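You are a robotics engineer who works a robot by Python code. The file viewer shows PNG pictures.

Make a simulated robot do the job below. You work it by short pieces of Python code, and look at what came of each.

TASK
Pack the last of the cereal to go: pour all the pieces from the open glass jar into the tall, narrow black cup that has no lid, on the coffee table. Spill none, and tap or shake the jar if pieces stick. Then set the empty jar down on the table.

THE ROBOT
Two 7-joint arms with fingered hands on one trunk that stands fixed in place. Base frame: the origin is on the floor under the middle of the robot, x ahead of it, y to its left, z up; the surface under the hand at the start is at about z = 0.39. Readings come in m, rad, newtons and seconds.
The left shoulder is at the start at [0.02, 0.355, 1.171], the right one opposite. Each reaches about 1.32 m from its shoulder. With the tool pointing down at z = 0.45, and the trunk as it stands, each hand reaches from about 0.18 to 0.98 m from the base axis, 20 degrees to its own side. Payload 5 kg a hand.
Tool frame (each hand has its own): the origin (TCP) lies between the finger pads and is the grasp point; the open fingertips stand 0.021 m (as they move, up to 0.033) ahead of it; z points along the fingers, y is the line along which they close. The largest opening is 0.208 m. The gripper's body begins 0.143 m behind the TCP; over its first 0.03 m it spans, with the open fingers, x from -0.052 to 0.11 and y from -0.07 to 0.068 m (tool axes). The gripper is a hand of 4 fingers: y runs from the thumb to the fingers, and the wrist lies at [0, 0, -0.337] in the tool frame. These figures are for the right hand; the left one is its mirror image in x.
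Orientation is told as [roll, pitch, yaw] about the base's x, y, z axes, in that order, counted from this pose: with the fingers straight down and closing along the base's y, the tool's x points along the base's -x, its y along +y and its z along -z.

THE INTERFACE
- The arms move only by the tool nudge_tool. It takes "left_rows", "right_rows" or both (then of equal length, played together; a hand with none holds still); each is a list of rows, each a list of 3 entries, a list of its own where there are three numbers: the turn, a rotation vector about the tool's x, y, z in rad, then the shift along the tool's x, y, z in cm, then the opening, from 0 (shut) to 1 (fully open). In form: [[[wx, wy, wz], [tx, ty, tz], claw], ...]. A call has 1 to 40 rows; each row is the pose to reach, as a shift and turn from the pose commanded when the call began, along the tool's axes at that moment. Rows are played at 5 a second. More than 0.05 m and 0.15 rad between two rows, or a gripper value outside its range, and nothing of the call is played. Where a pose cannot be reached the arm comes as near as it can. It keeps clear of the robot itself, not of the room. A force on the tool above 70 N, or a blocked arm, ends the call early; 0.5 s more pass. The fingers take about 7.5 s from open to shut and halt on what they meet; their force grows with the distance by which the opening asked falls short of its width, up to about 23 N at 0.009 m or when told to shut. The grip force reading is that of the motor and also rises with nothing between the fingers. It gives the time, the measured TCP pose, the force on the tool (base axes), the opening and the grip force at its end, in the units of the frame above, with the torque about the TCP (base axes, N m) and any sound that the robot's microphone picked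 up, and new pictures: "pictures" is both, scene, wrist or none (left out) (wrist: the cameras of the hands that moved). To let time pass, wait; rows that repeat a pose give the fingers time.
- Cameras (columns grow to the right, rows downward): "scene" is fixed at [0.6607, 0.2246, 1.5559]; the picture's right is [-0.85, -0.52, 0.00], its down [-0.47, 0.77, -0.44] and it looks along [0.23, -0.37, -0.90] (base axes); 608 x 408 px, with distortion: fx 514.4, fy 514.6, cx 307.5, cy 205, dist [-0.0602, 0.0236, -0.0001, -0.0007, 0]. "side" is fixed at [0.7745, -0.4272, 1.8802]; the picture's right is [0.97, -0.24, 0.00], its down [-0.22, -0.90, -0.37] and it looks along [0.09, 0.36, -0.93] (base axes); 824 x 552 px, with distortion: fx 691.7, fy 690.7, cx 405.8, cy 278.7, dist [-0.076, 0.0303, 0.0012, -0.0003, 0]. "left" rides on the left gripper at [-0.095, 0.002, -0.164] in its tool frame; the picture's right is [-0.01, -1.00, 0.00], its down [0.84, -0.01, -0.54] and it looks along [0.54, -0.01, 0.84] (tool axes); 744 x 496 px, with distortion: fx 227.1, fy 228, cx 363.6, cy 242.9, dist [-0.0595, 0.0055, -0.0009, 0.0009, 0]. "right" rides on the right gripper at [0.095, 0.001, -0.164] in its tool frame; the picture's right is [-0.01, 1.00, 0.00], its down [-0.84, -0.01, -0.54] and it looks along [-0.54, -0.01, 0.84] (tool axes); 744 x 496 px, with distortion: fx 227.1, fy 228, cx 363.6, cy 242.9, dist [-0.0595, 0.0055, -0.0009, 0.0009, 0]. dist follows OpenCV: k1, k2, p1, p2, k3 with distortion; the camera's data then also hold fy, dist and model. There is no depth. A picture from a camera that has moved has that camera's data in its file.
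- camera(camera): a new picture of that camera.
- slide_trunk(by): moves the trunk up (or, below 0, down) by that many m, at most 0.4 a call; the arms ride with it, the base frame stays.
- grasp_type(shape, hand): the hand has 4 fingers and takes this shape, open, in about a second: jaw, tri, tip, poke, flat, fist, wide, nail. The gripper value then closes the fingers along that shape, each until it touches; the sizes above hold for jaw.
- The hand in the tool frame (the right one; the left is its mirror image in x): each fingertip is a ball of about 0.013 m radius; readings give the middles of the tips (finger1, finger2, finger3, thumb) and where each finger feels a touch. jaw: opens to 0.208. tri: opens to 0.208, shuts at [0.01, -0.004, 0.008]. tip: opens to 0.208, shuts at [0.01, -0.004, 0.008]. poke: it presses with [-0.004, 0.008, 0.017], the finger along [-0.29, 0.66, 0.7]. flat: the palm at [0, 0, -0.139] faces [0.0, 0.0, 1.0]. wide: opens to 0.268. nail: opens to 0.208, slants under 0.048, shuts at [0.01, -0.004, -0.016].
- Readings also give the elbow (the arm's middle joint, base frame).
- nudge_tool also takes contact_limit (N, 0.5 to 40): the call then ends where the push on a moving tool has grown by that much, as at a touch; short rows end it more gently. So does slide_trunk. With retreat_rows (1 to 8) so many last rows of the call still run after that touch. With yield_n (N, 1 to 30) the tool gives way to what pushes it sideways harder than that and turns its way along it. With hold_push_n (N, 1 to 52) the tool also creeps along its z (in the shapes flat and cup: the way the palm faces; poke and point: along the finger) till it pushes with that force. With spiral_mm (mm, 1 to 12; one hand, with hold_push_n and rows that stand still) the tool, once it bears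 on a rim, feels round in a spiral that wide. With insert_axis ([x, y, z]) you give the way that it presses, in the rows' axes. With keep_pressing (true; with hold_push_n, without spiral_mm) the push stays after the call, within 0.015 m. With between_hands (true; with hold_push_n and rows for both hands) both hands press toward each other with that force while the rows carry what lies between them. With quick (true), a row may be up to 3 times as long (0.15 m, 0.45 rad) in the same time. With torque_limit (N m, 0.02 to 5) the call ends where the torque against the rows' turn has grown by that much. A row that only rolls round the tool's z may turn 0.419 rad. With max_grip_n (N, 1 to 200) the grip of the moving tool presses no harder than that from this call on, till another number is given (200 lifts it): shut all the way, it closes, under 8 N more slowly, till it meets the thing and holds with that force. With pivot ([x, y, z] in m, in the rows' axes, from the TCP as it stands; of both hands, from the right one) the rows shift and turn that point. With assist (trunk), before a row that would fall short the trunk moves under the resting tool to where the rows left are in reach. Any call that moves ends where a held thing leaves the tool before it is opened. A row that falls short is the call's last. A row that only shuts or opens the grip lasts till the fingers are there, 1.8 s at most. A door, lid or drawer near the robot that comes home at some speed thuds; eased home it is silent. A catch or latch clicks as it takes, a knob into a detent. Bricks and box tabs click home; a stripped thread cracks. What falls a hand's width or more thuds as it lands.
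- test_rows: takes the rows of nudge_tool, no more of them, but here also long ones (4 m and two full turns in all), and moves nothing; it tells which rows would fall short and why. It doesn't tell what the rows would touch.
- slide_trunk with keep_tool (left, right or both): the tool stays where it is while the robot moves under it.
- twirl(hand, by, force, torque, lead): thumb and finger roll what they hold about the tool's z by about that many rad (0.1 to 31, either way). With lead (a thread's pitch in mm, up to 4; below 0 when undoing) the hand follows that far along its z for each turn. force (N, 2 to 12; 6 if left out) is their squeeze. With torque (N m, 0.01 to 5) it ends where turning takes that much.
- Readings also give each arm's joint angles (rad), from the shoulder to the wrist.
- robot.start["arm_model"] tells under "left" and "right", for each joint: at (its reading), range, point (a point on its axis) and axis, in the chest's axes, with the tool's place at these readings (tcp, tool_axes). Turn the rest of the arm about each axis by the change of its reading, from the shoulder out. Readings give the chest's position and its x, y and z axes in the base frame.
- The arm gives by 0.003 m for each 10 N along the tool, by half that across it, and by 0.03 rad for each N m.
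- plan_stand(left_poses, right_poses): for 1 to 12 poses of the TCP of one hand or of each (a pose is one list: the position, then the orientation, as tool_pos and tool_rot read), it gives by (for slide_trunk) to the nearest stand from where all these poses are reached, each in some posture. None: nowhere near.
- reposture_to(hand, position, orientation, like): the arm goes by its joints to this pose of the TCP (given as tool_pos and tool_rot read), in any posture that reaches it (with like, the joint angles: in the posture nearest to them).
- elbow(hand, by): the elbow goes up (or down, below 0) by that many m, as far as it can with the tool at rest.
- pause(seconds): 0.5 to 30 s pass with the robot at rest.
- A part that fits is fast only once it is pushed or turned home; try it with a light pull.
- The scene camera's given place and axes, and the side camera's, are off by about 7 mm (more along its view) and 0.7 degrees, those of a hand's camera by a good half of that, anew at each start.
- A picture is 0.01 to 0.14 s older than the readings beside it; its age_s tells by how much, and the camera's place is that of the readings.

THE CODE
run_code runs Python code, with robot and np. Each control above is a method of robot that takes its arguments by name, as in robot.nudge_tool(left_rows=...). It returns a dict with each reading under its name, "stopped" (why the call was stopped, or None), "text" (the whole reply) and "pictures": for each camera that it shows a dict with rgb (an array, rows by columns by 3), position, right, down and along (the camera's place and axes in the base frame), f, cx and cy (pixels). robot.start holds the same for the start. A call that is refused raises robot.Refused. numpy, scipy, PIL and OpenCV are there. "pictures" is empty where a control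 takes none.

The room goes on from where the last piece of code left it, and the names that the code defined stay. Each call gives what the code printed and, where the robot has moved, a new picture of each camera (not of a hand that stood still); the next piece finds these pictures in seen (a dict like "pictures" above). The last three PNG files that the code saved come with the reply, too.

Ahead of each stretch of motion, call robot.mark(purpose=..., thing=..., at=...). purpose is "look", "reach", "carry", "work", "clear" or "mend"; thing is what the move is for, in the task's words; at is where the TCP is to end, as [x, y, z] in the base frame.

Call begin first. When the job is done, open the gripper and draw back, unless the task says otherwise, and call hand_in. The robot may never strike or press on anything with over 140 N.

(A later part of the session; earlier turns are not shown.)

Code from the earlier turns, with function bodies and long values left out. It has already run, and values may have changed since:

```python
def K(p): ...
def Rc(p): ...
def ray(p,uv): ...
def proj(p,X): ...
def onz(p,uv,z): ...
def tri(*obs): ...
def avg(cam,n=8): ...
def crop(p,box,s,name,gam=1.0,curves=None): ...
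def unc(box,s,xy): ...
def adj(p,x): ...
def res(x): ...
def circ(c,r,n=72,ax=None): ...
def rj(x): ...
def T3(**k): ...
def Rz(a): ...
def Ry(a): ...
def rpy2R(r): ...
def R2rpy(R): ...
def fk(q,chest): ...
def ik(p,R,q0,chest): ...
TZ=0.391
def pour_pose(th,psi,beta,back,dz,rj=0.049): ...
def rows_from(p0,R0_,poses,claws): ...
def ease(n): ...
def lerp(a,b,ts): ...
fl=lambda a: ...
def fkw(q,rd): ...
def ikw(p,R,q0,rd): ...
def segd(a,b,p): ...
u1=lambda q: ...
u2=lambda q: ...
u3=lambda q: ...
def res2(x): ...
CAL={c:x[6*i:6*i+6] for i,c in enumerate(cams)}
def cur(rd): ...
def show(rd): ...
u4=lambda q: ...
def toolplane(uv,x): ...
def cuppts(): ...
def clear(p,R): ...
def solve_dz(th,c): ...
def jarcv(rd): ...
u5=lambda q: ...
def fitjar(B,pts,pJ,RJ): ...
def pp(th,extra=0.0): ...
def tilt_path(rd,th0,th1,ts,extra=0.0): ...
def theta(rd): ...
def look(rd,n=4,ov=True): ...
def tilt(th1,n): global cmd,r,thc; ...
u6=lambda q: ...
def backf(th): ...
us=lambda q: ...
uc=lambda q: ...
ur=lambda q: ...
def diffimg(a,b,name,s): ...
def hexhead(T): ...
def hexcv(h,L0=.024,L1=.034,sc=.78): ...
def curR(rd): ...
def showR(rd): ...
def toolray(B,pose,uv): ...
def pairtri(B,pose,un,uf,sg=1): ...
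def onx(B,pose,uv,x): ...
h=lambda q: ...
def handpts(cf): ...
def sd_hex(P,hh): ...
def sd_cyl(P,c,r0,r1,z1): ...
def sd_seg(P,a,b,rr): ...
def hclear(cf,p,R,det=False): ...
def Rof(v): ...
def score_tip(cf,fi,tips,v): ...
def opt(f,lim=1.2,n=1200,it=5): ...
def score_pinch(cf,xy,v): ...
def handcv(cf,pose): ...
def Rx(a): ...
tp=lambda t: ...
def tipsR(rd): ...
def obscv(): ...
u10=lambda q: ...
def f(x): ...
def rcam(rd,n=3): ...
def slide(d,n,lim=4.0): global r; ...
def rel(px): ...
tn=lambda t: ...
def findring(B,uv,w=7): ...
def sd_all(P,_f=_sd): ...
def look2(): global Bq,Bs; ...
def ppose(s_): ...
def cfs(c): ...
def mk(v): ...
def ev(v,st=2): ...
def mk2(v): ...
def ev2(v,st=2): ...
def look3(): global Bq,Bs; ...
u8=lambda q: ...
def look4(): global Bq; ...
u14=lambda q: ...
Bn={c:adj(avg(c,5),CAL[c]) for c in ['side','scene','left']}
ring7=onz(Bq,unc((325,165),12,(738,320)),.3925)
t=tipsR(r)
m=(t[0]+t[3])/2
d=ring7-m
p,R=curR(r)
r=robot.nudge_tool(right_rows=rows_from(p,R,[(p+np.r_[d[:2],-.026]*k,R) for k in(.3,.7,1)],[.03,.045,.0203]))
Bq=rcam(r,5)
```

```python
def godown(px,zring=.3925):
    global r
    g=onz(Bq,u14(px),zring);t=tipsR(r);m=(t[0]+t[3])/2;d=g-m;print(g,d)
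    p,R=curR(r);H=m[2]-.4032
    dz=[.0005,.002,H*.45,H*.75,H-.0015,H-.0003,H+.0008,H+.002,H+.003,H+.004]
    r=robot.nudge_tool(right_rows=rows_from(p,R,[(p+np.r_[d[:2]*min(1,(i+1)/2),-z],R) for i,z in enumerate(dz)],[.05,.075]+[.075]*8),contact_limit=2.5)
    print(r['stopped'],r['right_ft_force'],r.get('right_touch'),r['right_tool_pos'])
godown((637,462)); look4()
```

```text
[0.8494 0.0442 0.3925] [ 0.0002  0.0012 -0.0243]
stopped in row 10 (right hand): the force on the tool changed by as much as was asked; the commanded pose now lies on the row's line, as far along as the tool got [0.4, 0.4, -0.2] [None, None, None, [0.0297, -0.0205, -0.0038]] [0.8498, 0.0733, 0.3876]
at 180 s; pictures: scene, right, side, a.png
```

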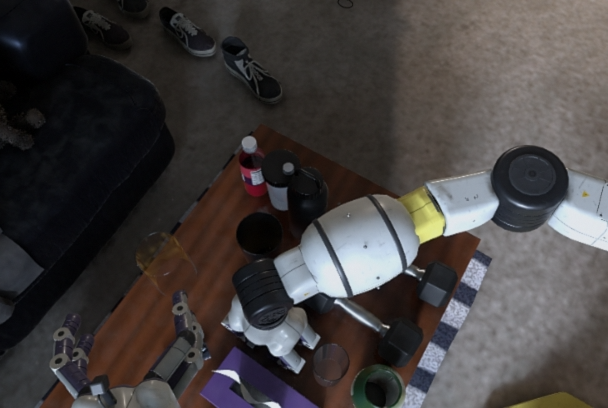

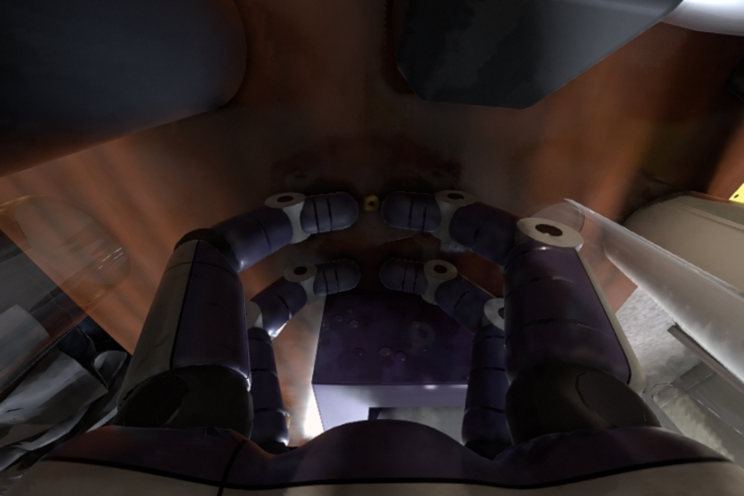

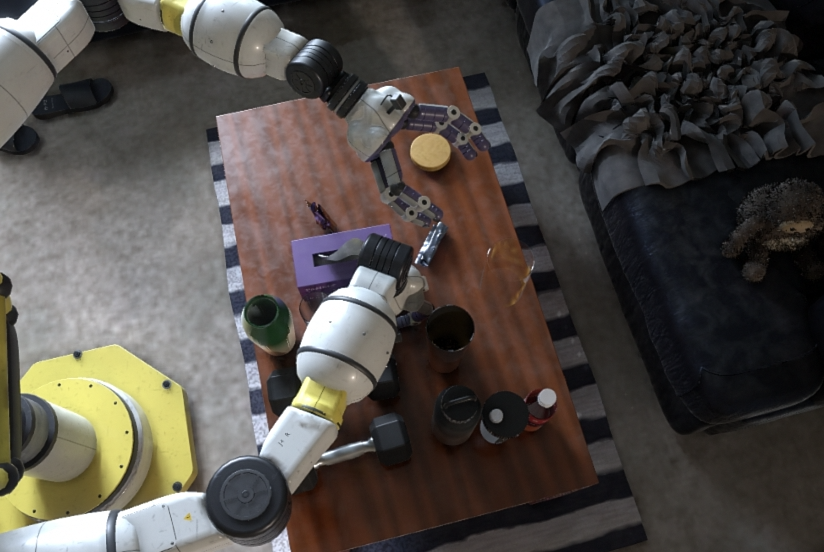

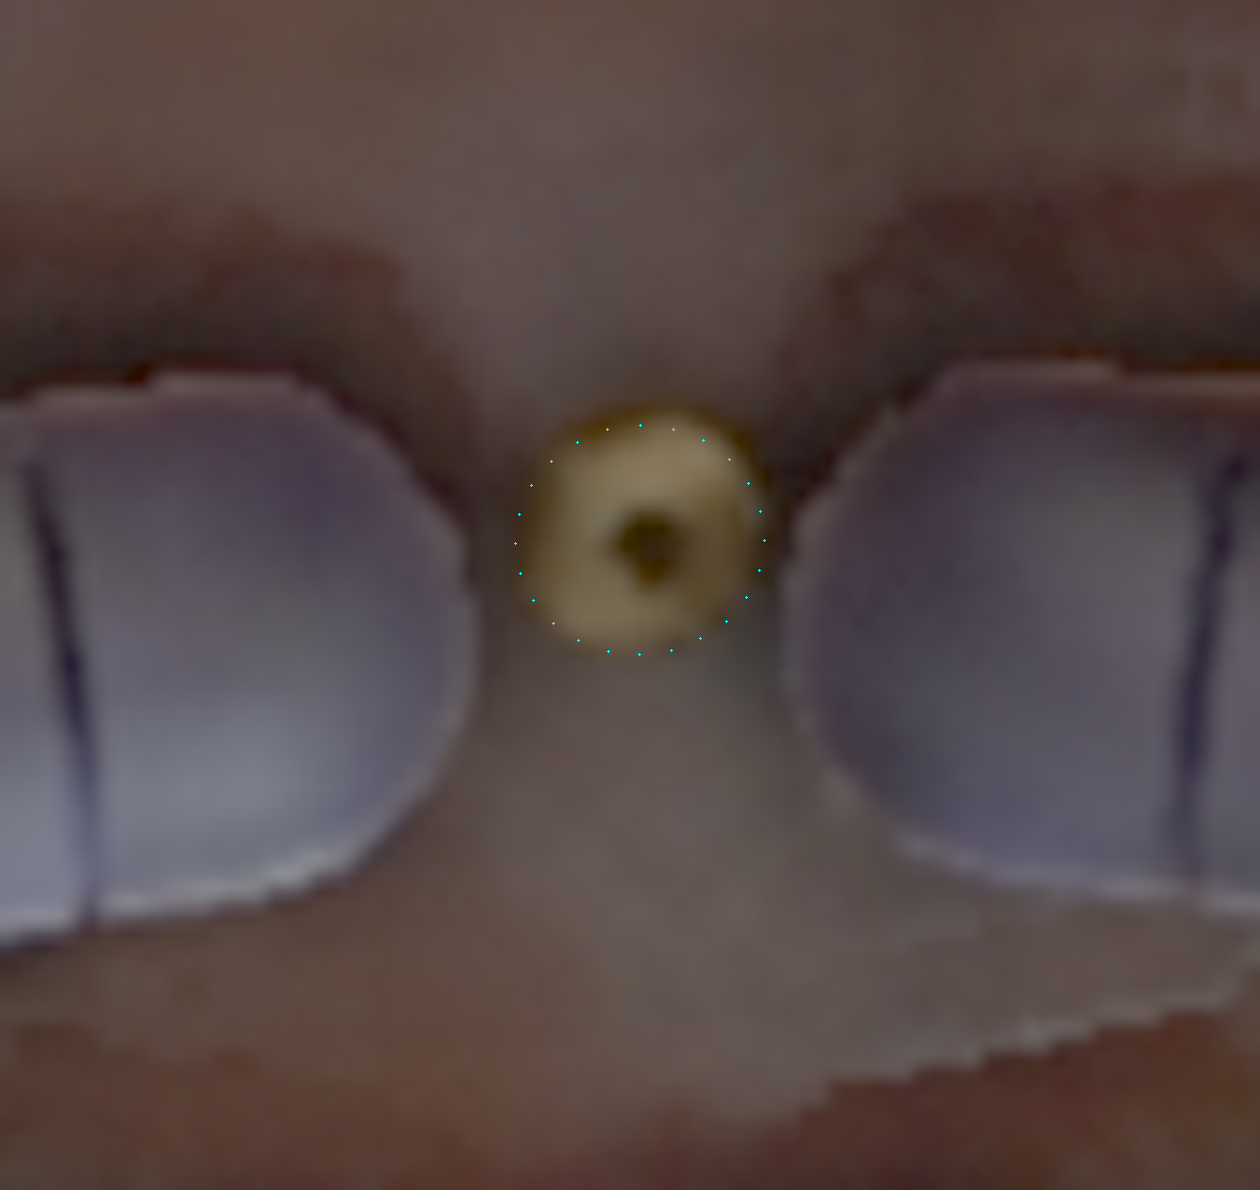

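```python
import inspect
showR(r)
print(tipsR(r))
print(r['text'])
look4()
```

```text
time: 179.8
right_tool_pos: [0.8498, 0.0733, 0.3876]
right_tool_rot: [0.005, -0.035, 1.569]
right_ft_force: [0.4, 0.4, -0.2]
right_moment: [0.01, -0.04, 0.04]
right_width: 0.0149
right_grasp_force: 0.0
right_shape: nail
right_fingertips: [[0.0286, 0.0208, -0.0158], [-0.0296, 0.0207, -0.0149], [-0.029, -0.0213, -0.0149], [0.0295, -0.021, -0.0163]]
right_touch: [-, -, -, [0.0297, -0.0205, -0.0038]]
right_joint angles: [1.604, -0.028, -1.663, 0.942, -1.581, 1.407, 0.977]
right_elbow: [0.5603, -0.306, 0.7891]
right joints allow a turn about the tool's z of: [1.92, -3.84]
chest position: [0.0361, -0.0004, 0.8517]
stopped in row 10 (right hand): the force on the tool changed by as much as was asked; the commanded pose now lies on the row's line, as far along as the tool got
[[0.829  0.0442 0.4025]
 [0.8292 0.1024 0.4036]
 [0.8712 0.1017 0.4034]
 [0.8708 0.0432 0.4028]]
time: 179.8
left_tool_pos: [1.0193, 0.2182, 0.6803]
left_tool_rot: [-0.012, -1.143, -0.775]
left_ft_force: [-0.9, 0.5, -0.9]
left_moment: [-0.04, -0.02, -0.01]
left_width: 0.1551
left_grasp_force: 0.0
left_shape: jaw
left_fingertips: [[-0.0292, 0.0904, 0.0088], [0.0289, 0.0899, 0.0093], [0.0294, -0.0902, 0.0083], [-0.0301, -0.09, 0.0089]]
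left_joint angles: [1.714, 0.846, -1.628, 1.55, 1.785, -0.379, 1.342]
left_elbow: [0.4207, 0.712, 0.8451]
right_tool_pos: [0.8498, 0.0733, 0.3876]
right_tool_rot: [0.005, -0.035, 1.569]
right_ft_force: [0.4, 0.4, -0.2]
right_moment: [0.01, -0.04, 0.04]
right_width: 0.0149
right_grasp_force: 0.0
right_shape: nail
right_fingertips: [[0.0286, 0.0208, -0.0158], [-0.0296, 0.0207, -0.0149], [-0.029, -0.0213, -0.0149], [0.0295, -0.021, -0.0163]]
right_touch: [-, -, -, [0.0297, -0.0205, -0.0038]]
right_joint angles: [1.604, -0.028, -1.663, 0.942, -1.581, 1.407, 0.977]
right_elbow: [0.5603, -0.306, 0.7891]
right joints allow a turn about the tool's z of: [1.92, -3.84]
trunk travel left (down, up): [-0.229, 0.392]
chest position: [0.0361, -0.0004, 0.8517]
chest axes: [[0.9899, 0.0, -0.1417], [0.0, 1.0, 0.0], [0.1417, 0.0, 0.9899]]
stopped in row 10 (right hand): the force on the tool changed by as much as was asked; the commanded pose now lies on the row's line, as far along as the tool got
at 180 s; pictures: a.png
```

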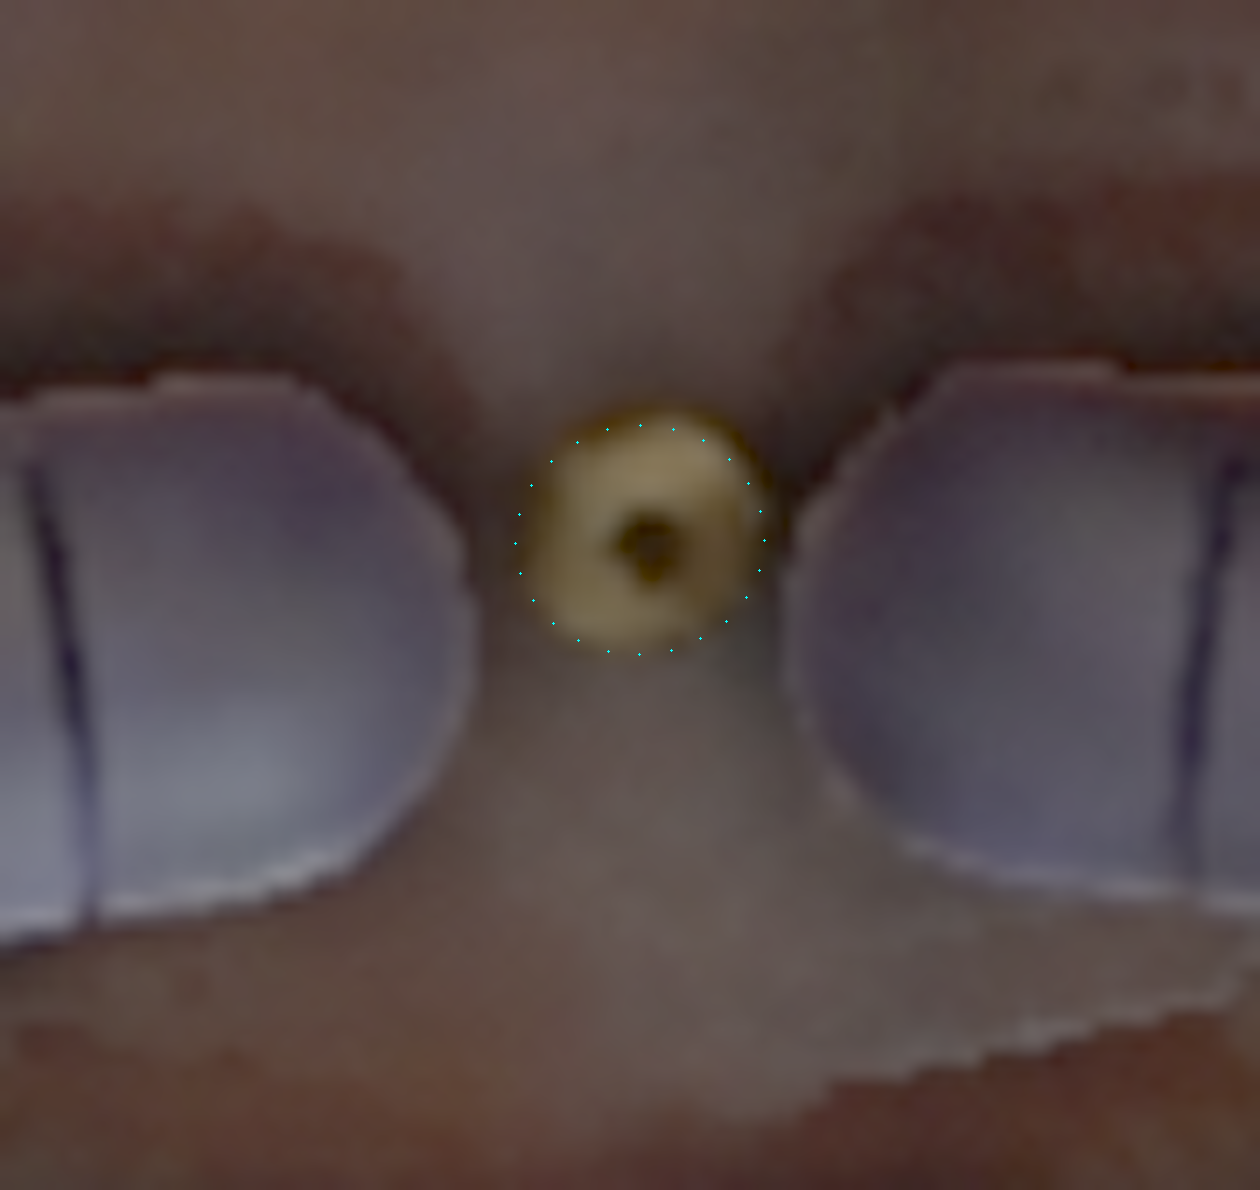

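```python
p,R=curR(r)
robot.mark(purpose="mend",thing="spilled cereal piece",at=fl(p+[0,0,.0011]))
q=p+[0,0,.0011]
r=robot.nudge_tool(right_rows=rows_from(p,R,[(q,R)]*4,[.075,.056,.038,.0205]))
showR(r);print(tipsR(r));look4()
```

```text
time: 181.2
right_tool_pos: [0.8499, 0.0727, 0.389]
right_tool_rot: [0.006, -0.036, 1.568]
right_ft_force: [0.3, 0.6, -0.3]
right_mean force: [-0.1, -0.08, 0.02]
right_moment: [-0.03, -0.01, -0.01]
right_width: 0.0054
right_grasp_force: 0.1
right_shape: nail
right_fingertips: [[0.0298, 0.0151, -0.0162], [-0.03, 0.0137, -0.0162], [-0.029, -0.0143, -0.0164], [0.0291, -0.0154, -0.0153]]
right_joint angles: [1.606, -0.026, -1.663, 0.942, -1.58, 1.408, 0.977]
right_elbow: [0.5605, -0.3051, 0.7913]
right joints allow a turn about the tool's z of: [1.92, -3.84]
chest position: [0.0361, -0.0004, 0.8518]
[[0.8348 0.0424 0.4042]
 [0.8364 0.1021 0.4064]
 [0.8644 0.1011 0.4063]
 [0.8653 0.043  0.4032]]
at 182 s; pictures: scene, right, side, a.png
```

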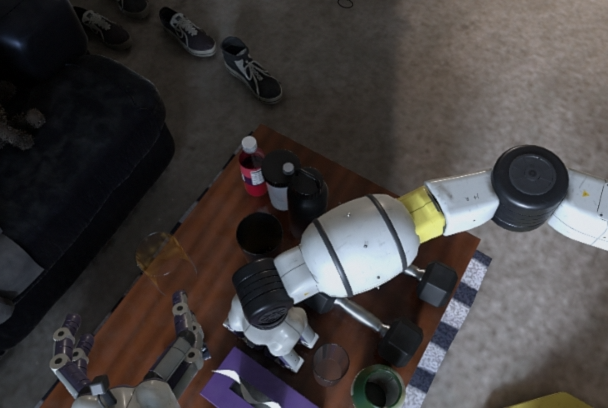

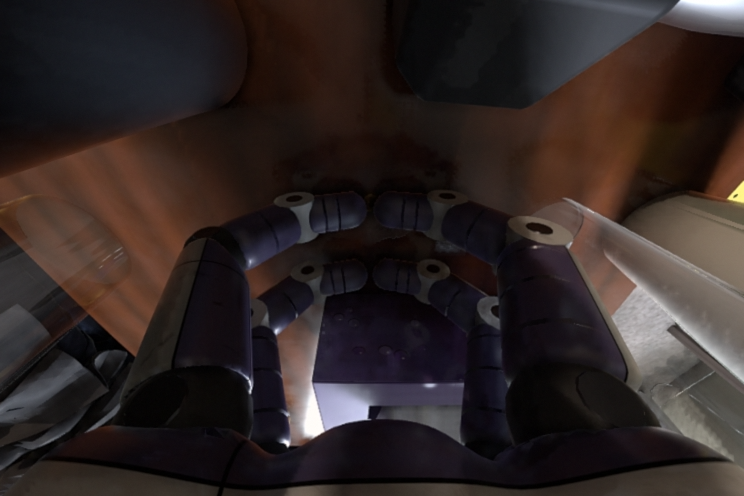

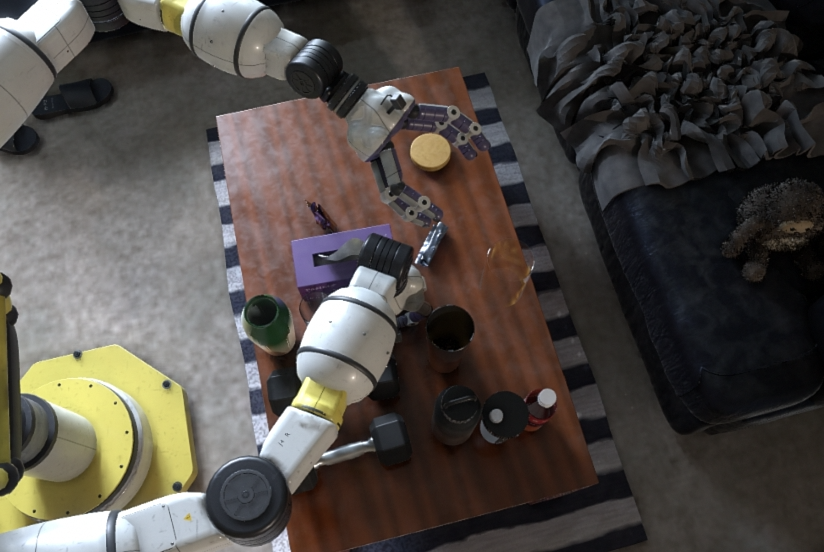

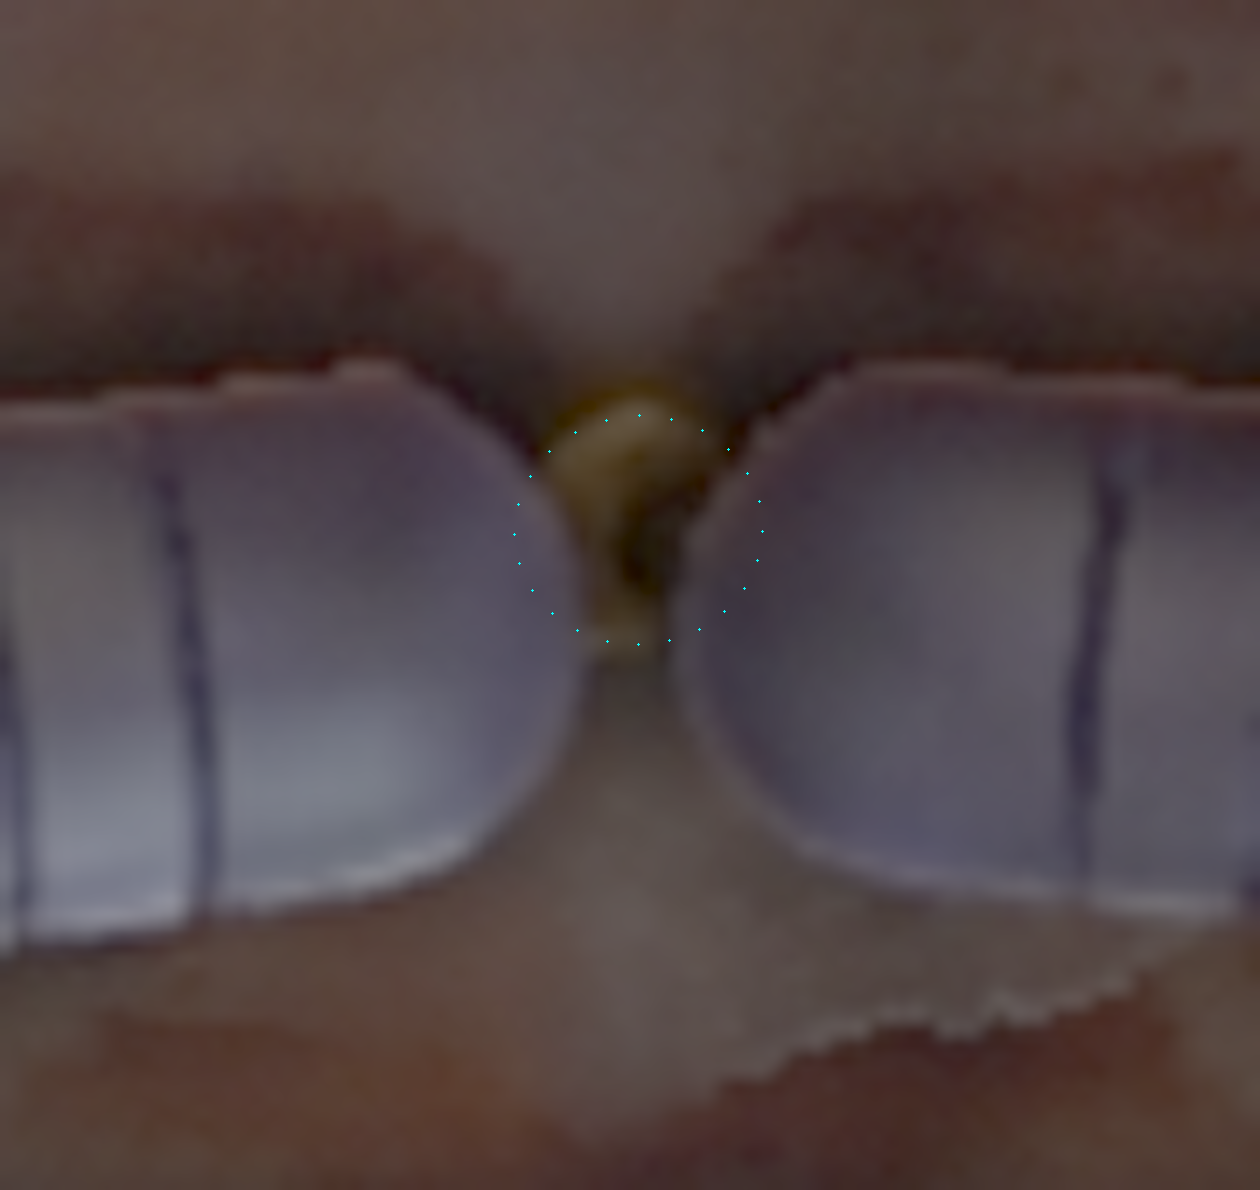

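```python
B2=rcam(r,24)
import cv2
from PIL import Image
im=np.asarray(B2['rgb']).astype(float)
c=im[185:220,353:388]
c=np.clip((c/np.percentile(c,99.5))**0.7*255,0,255).astype(np.uint8)
Image.fromarray(cv2.resize(c,None,fx=30,fy=30,interpolation=cv2.INTER_LANCZOS4)).save('a.png')
print(im.dtype, im[185:220,353:388].max())
```

```text
float64 62.0
at 182 s; pictures: a.png
```

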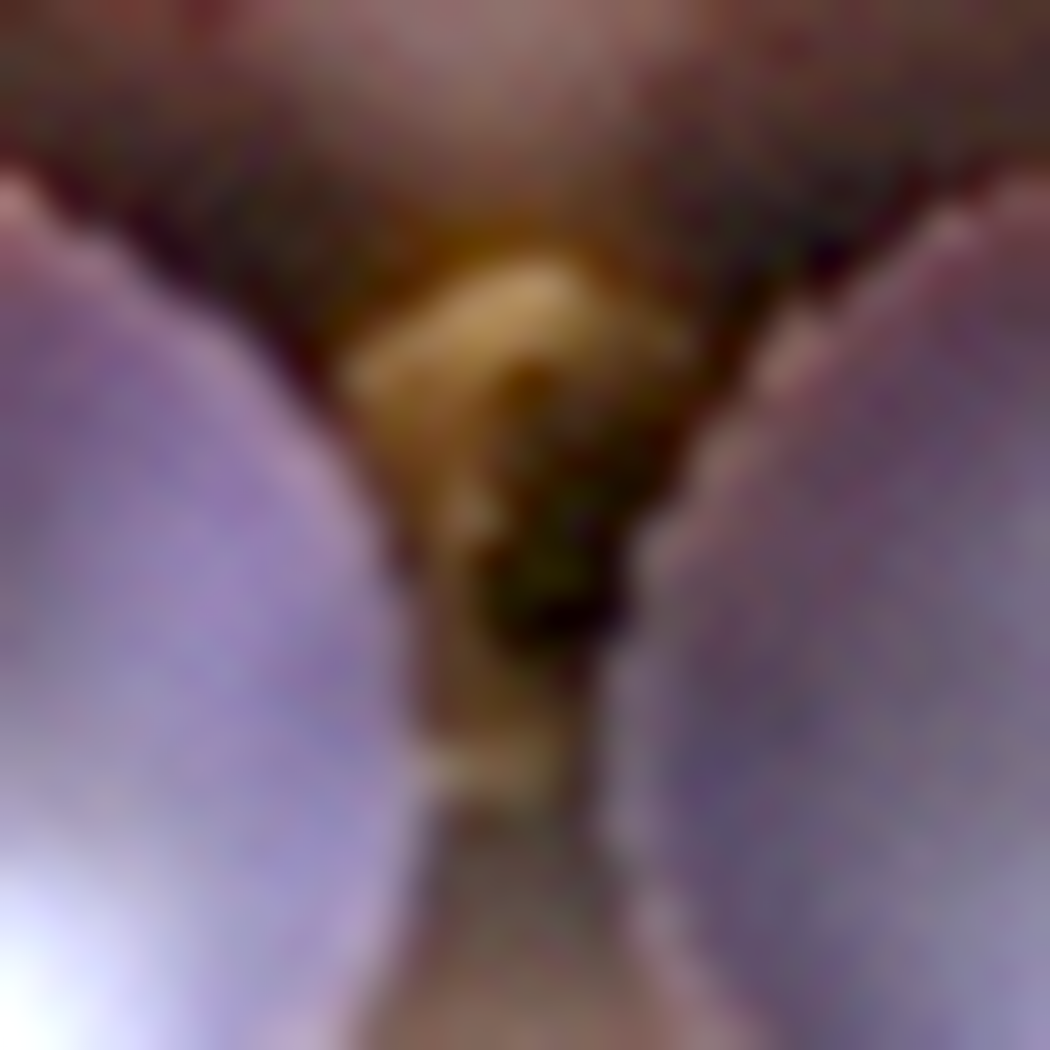

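```python
p,R=curR(r)
robot.mark(purpose="mend",thing="spilled cereal piece",at=fl(p+[0,0,.010]))
dz=[.0004,.0012,.0025,.004,.006,.008,.0095,.010]
r=robot.nudge_tool(right_rows=rows_from(p,R,[(p+[0,0,z],R) for z in dz],.0205))
showR(r);print(tipsR(r));look4()
```

```text
time: 183.4
right_tool_pos: [0.8492, 0.0743, 0.3986]
right_tool_rot: [0.006, -0.036, 1.568]
right_ft_force: [0.6, 0.6, 0.4]
right_moment: [0.04, -0.01, -0.02]
right_width: 0.0042
right_grasp_force: 0.0
right_shape: nail
right_fingertips: [[0.0298, 0.0151, -0.0162], [-0.0285, 0.0145, -0.0163], [-0.0295, -0.0154, -0.0169], [0.0289, -0.0151, -0.0151]]
right_joint angles: [1.614, -0.024, -1.658, 0.951, -1.576, 1.417, 0.981]
right_elbow: [0.5602, -0.3065, 0.7957]
right joints allow a turn about the tool's z of: [1.92, -3.84]
chest position: [0.036, -0.0004, 0.8518]
[[0.8341 0.044  0.4138]
 [0.8349 0.1022 0.416 ]
 [0.8648 0.1031 0.4165]
 [0.8643 0.0448 0.4126]]
at 183 s; pictures: scene, right, side, a.png
```

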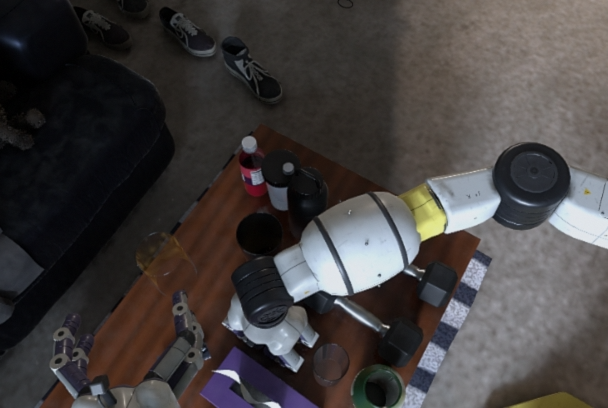

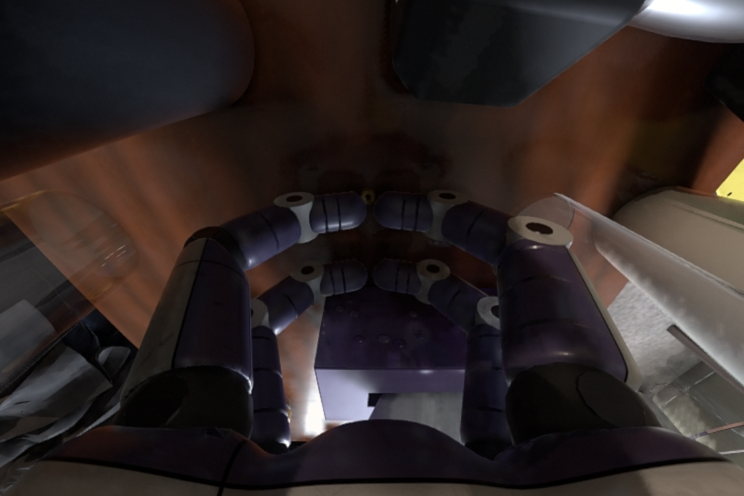

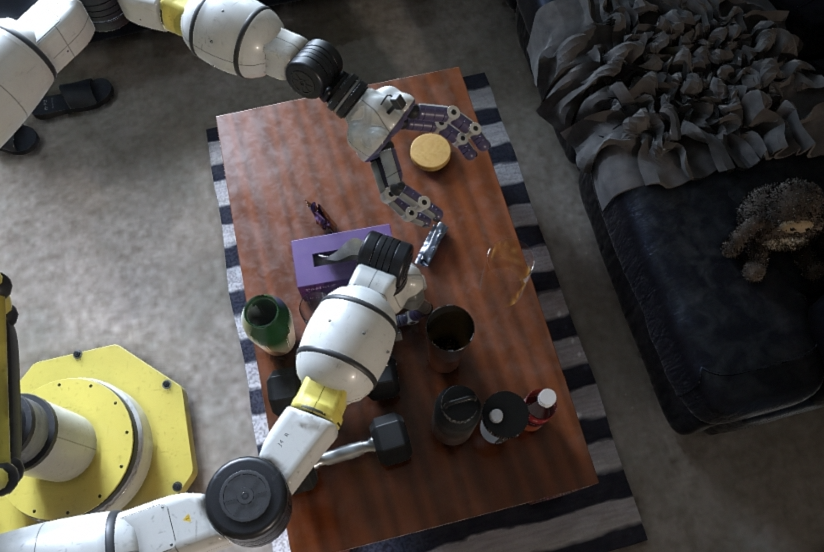

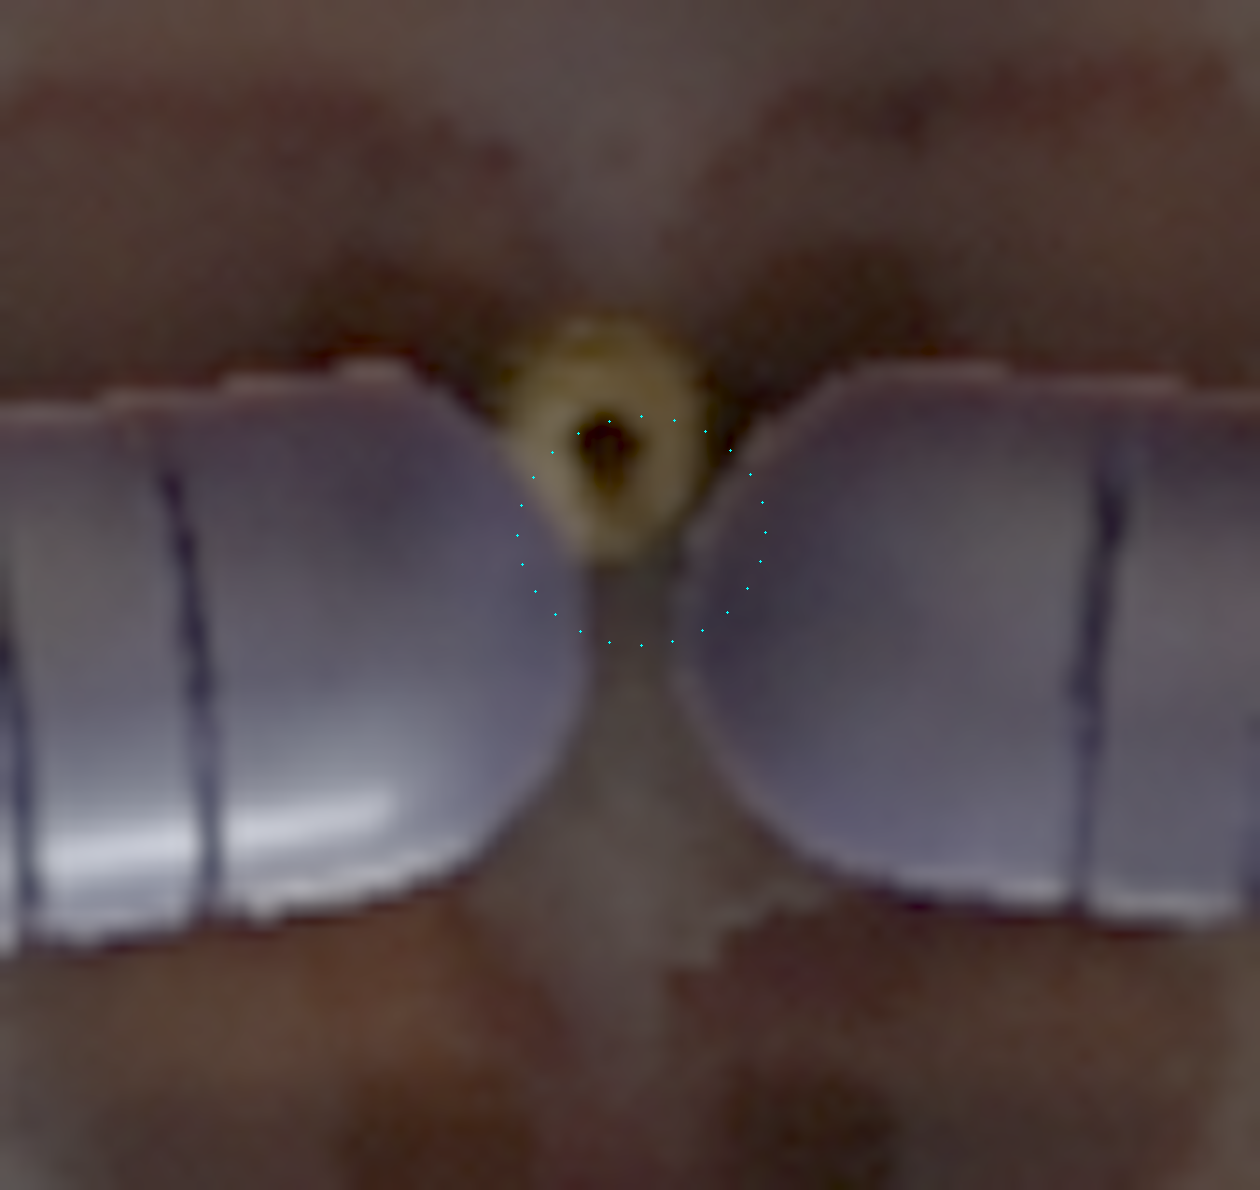

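```python
for k,v in list(globals().items()):
    if isinstance(v,dict) and 'rgb' in v:
        print(k,np.asarray(v['rgb']).shape,np.round(v['position'],4))
    elif isinstance(v,dict) and 'right_width' in v:
        print('reading',k,v.get('time'),v['right_width'],v['right_tool_pos'],v['right_fingertips'][0],v['right_fingertips'][3])
```

```text
reading S 0.0 0.2082 [0.6211, -0.2635, 0.896] [0.0288, 0.1154, 0.0092] [0.0291, -0.1166, 0.0076]
reading r 183.4 0.0042 [0.8492, 0.0743, 0.3986] [0.0298, 0.0151, -0.0162] [0.0289, -0.0151, -0.0151]
pr (496, 744, 3) [ 0.5288 -0.2644  0.7398]
reading r1 6.6 0.2082 [0.6211, -0.2635, 0.8961] [0.0288, 0.1154, 0.0092] [0.0291, -0.1166, 0.0076]
reading r2 11.2 0.2082 [0.6213, -0.2617, 0.5776] [0.0288, 0.1154, 0.0092] [0.0291, -0.1166, 0.0076]
B2 (496, 744, 3) [ 0.8542 -0.0279  0.5465]
A3 (496, 744, 3) [1.07   0.1371 0.6072]
reading r3 17.1 0.2082 [0.6208, -0.2629, 0.5776] [0.0288, 0.1154, 0.0092] [0.0291, -0.1166, 0.0076]
B3 (496, 744, 3) [1.0712 0.1384 0.6093]
A4 (496, 744, 3) [1.0663 0.1353 0.6062]
reading r4 20.4 0.2082 [0.6208, -0.2629, 0.5775] [0.0288, 0.1154, 0.0092] [0.0291, -0.1166, 0.0076]
B4 (496, 744, 3) [1.0675 0.1366 0.6083]
reading r5 26.4 0.2082 [0.6209, -0.2628, 0.5772] [0.0288, 0.1154, 0.0092] [0.0291, -0.1166, 0.0076]
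reading rd 20.4 0.2082 [0.6208, -0.2629, 0.5775] [0.0288, 0.1154, 0.0092] [0.0291, -0.1166, 0.0076]
reading r6 32.2 0.2082 [0.6209, -0.2629, 0.5773] [0.0288, 0.1154, 0.0092] [0.0291, -0.1166, 0.0076]
B (496, 744, 3) [1.0433 0.1589 0.6337]
reading r8 90.0 0.029 [0.7846, -0.1808, 0.5588] [0.0291, 0.0257, -0.0161] [0.0293, -0.0271, -0.0155]
Bq (496, 744, 3) [ 0.8535 -0.0263  0.5561]
reading r9 90.9 0.262 [0.7846, -0.1808, 0.559] [0.0288, 0.1438, -0.009] [0.0284, -0.1404, -0.0109]
B9 (496, 744, 3) [ 0.6461 -0.184   0.685 ]
reading r10 95.8 0.2672 [0.714, -0.1724, 0.5575] [0.029, 0.1473, -0.011] [0.0284, -0.1466, -0.0148]
camT (496, 744, 3) [ 0.0948 -0.0036 -0.161 ]
reading r11 119.8 0.0253 [0.854, -0.3416, 0.4038] [0.029, 0.0248, -0.015] [0.0299, -0.0254, -0.0153]
Bs (408, 608, 3) [0.6602 0.2274 1.5555]
at 183 s; pictures: none, as the robot has not moved
```

```python
robot.mark(purpose="mend",thing="spilled cereal piece",at=[0.851,0.073,0.387])
godown((607,440))
def zoom(n=10,sc=16):
    B=rcam(r,n);c=np.asarray(B['rgb']).astype(float)[183:221,351:389]
    c=np.clip((c/60)**0.7*255,0,255).astype(np.uint8)
    return cv2.resize(c,None,fx=sc,fy=sc,interpolation=cv2.INTER_LANCZOS4)
Z=[zoom()]
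showR(r);print(tipsR(r));look4()
```

```text
[0.8508 0.0434 0.3925] [ 0.0016 -0.001  -0.0207]
stopped in row 10 (right hand): the force on the tool changed by as much as was asked; the commanded pose now lies on the row's line, as far along as the tool got [0.5, 0.1, 0.2] None [0.852, 0.0716, 0.388]
time: 185.8
right_tool_pos: [0.852, 0.0716, 0.388]
right_tool_rot: [0.006, -0.036, 1.568]
right_ft_force: [0.5, 0.1, 0.2]
right_moment: [-0.04, 0.03, 0.02]
right_width: 0.0157
right_grasp_force: 0.0
right_shape: nail
right_fingertips: [[0.0292, 0.0202, -0.0158], [-0.0286, 0.0199, -0.0149], [-0.0287, -0.0201, -0.016], [0.029, -0.0213, -0.0159]]
right_joint angles: [1.604, -0.03, -1.663, 0.935, -1.581, 1.408, 0.97]
right_elbow: [0.5629, -0.3045, 0.7917]
right joints allow a turn about the tool's z of: [1.92, -3.84]
chest position: [0.0361, -0.0004, 0.8517]
stopped in row 10 (right hand): the force on the tool changed by as much as was asked; the commanded pose now lies on the row's line, as far along as the tool got
[[0.8318 0.0419 0.4029]
 [0.8323 0.0997 0.404 ]
 [0.8723 0.0997 0.4049]
 [0.8733 0.042  0.4027]]
at 186 s; pictures: scene, right, side, a.png
```

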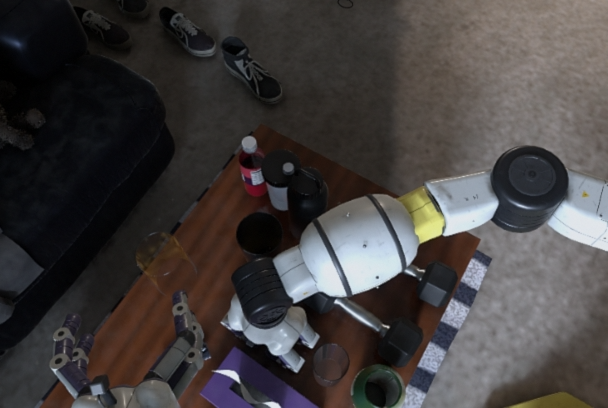

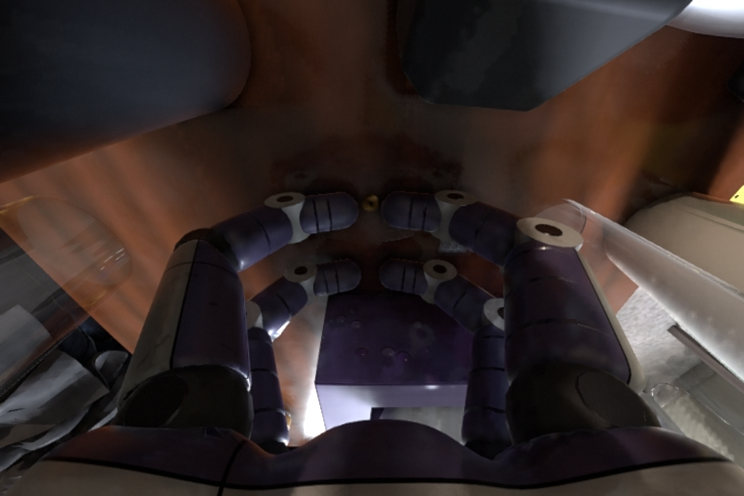

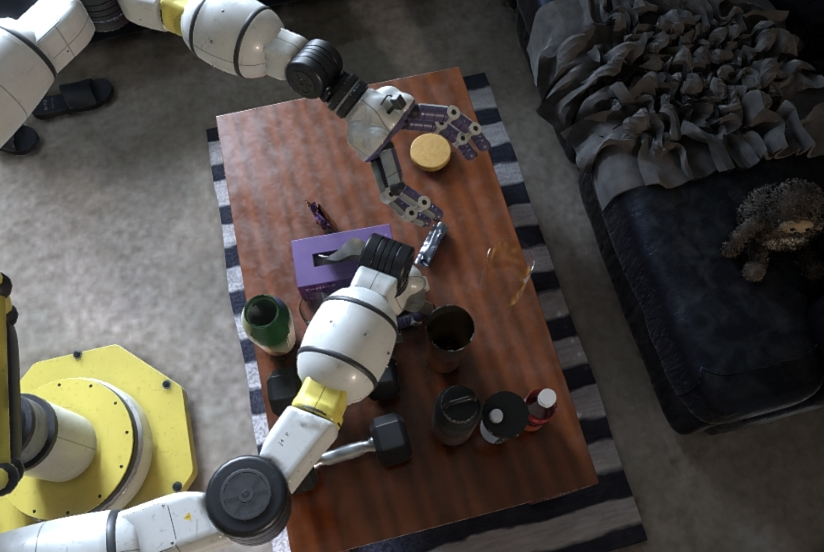

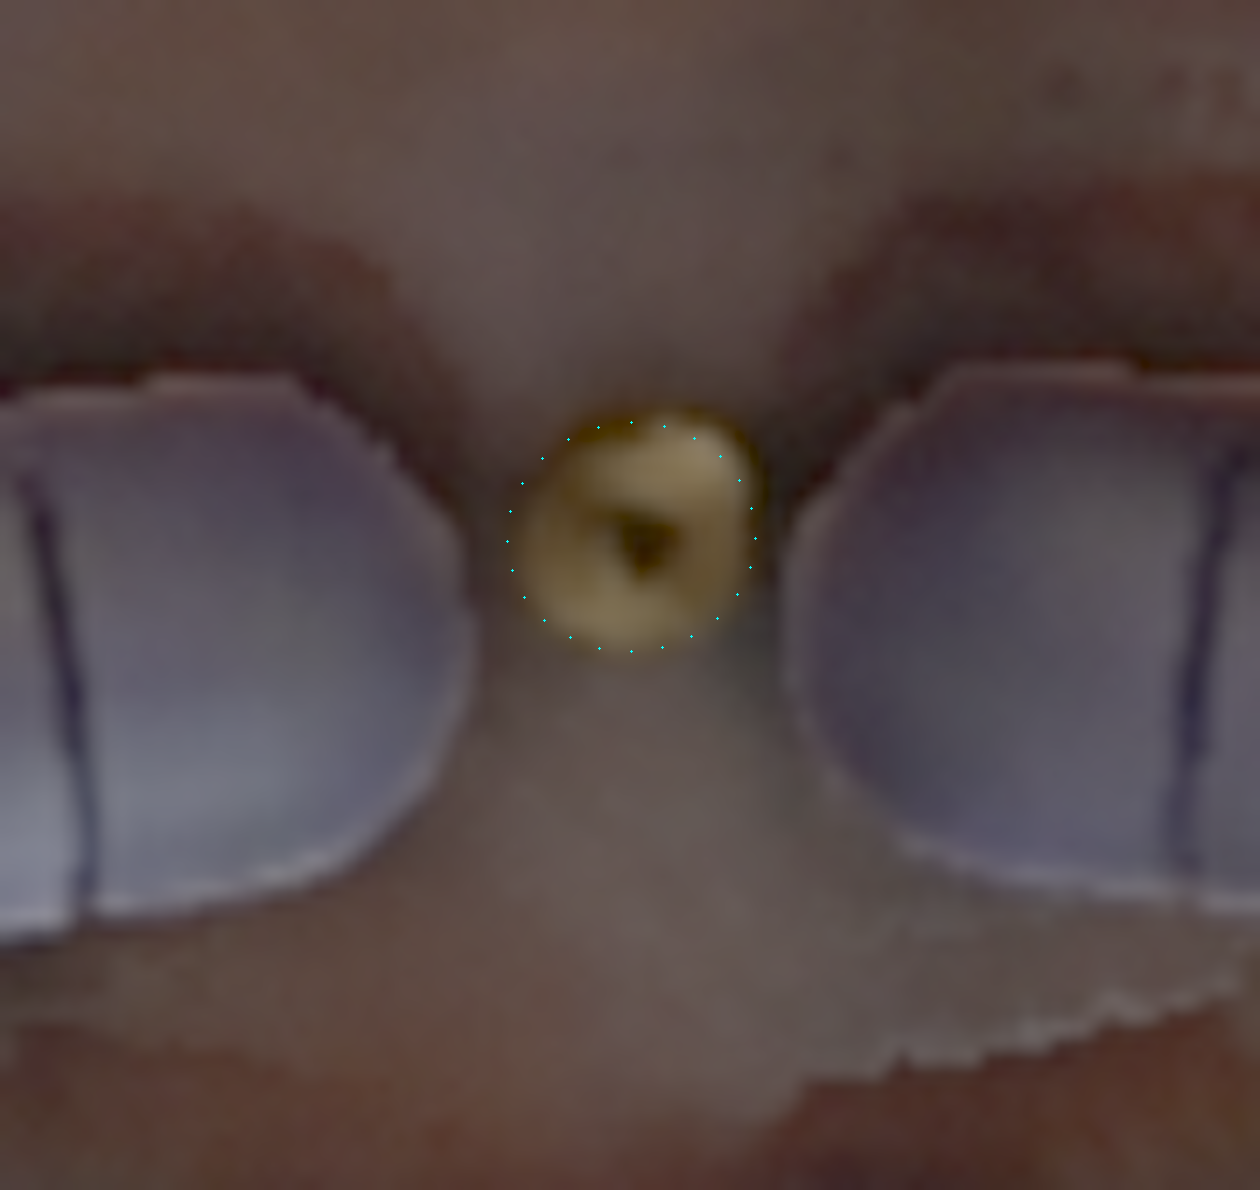

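```python
def rel(d,claws,**kw):
    global r
    p,R=curR(r);d=np.atleast_2d(d)
    r=robot.nudge_tool(right_rows=rows_from(p,R,[(p+x,R) for x in d],claws),**kw)
    print(r['stopped'],r['right_tool_pos'],r['right_width'],r['right_ft_force'],r.get('right_touch'),r['right_grasp_force'])
rel([[0,0,-.0003]],.05);Z.append(zoom())
rel([[0,0,0]],.035);Z.append(zoom())
Image.fromarray(np.hstack(Z[-3:])).save('b.png');look4()
```

```text
None [0.8516, 0.0714, 0.388] 0.0105 [-1.4, -0.3, 0.2] None 0.0
None [0.8515, 0.0715, 0.388] 0.0066 [0.6, -0.5, -0.2] None 0.1
at 188 s; pictures: scene, right, side, b.png, a.png
```

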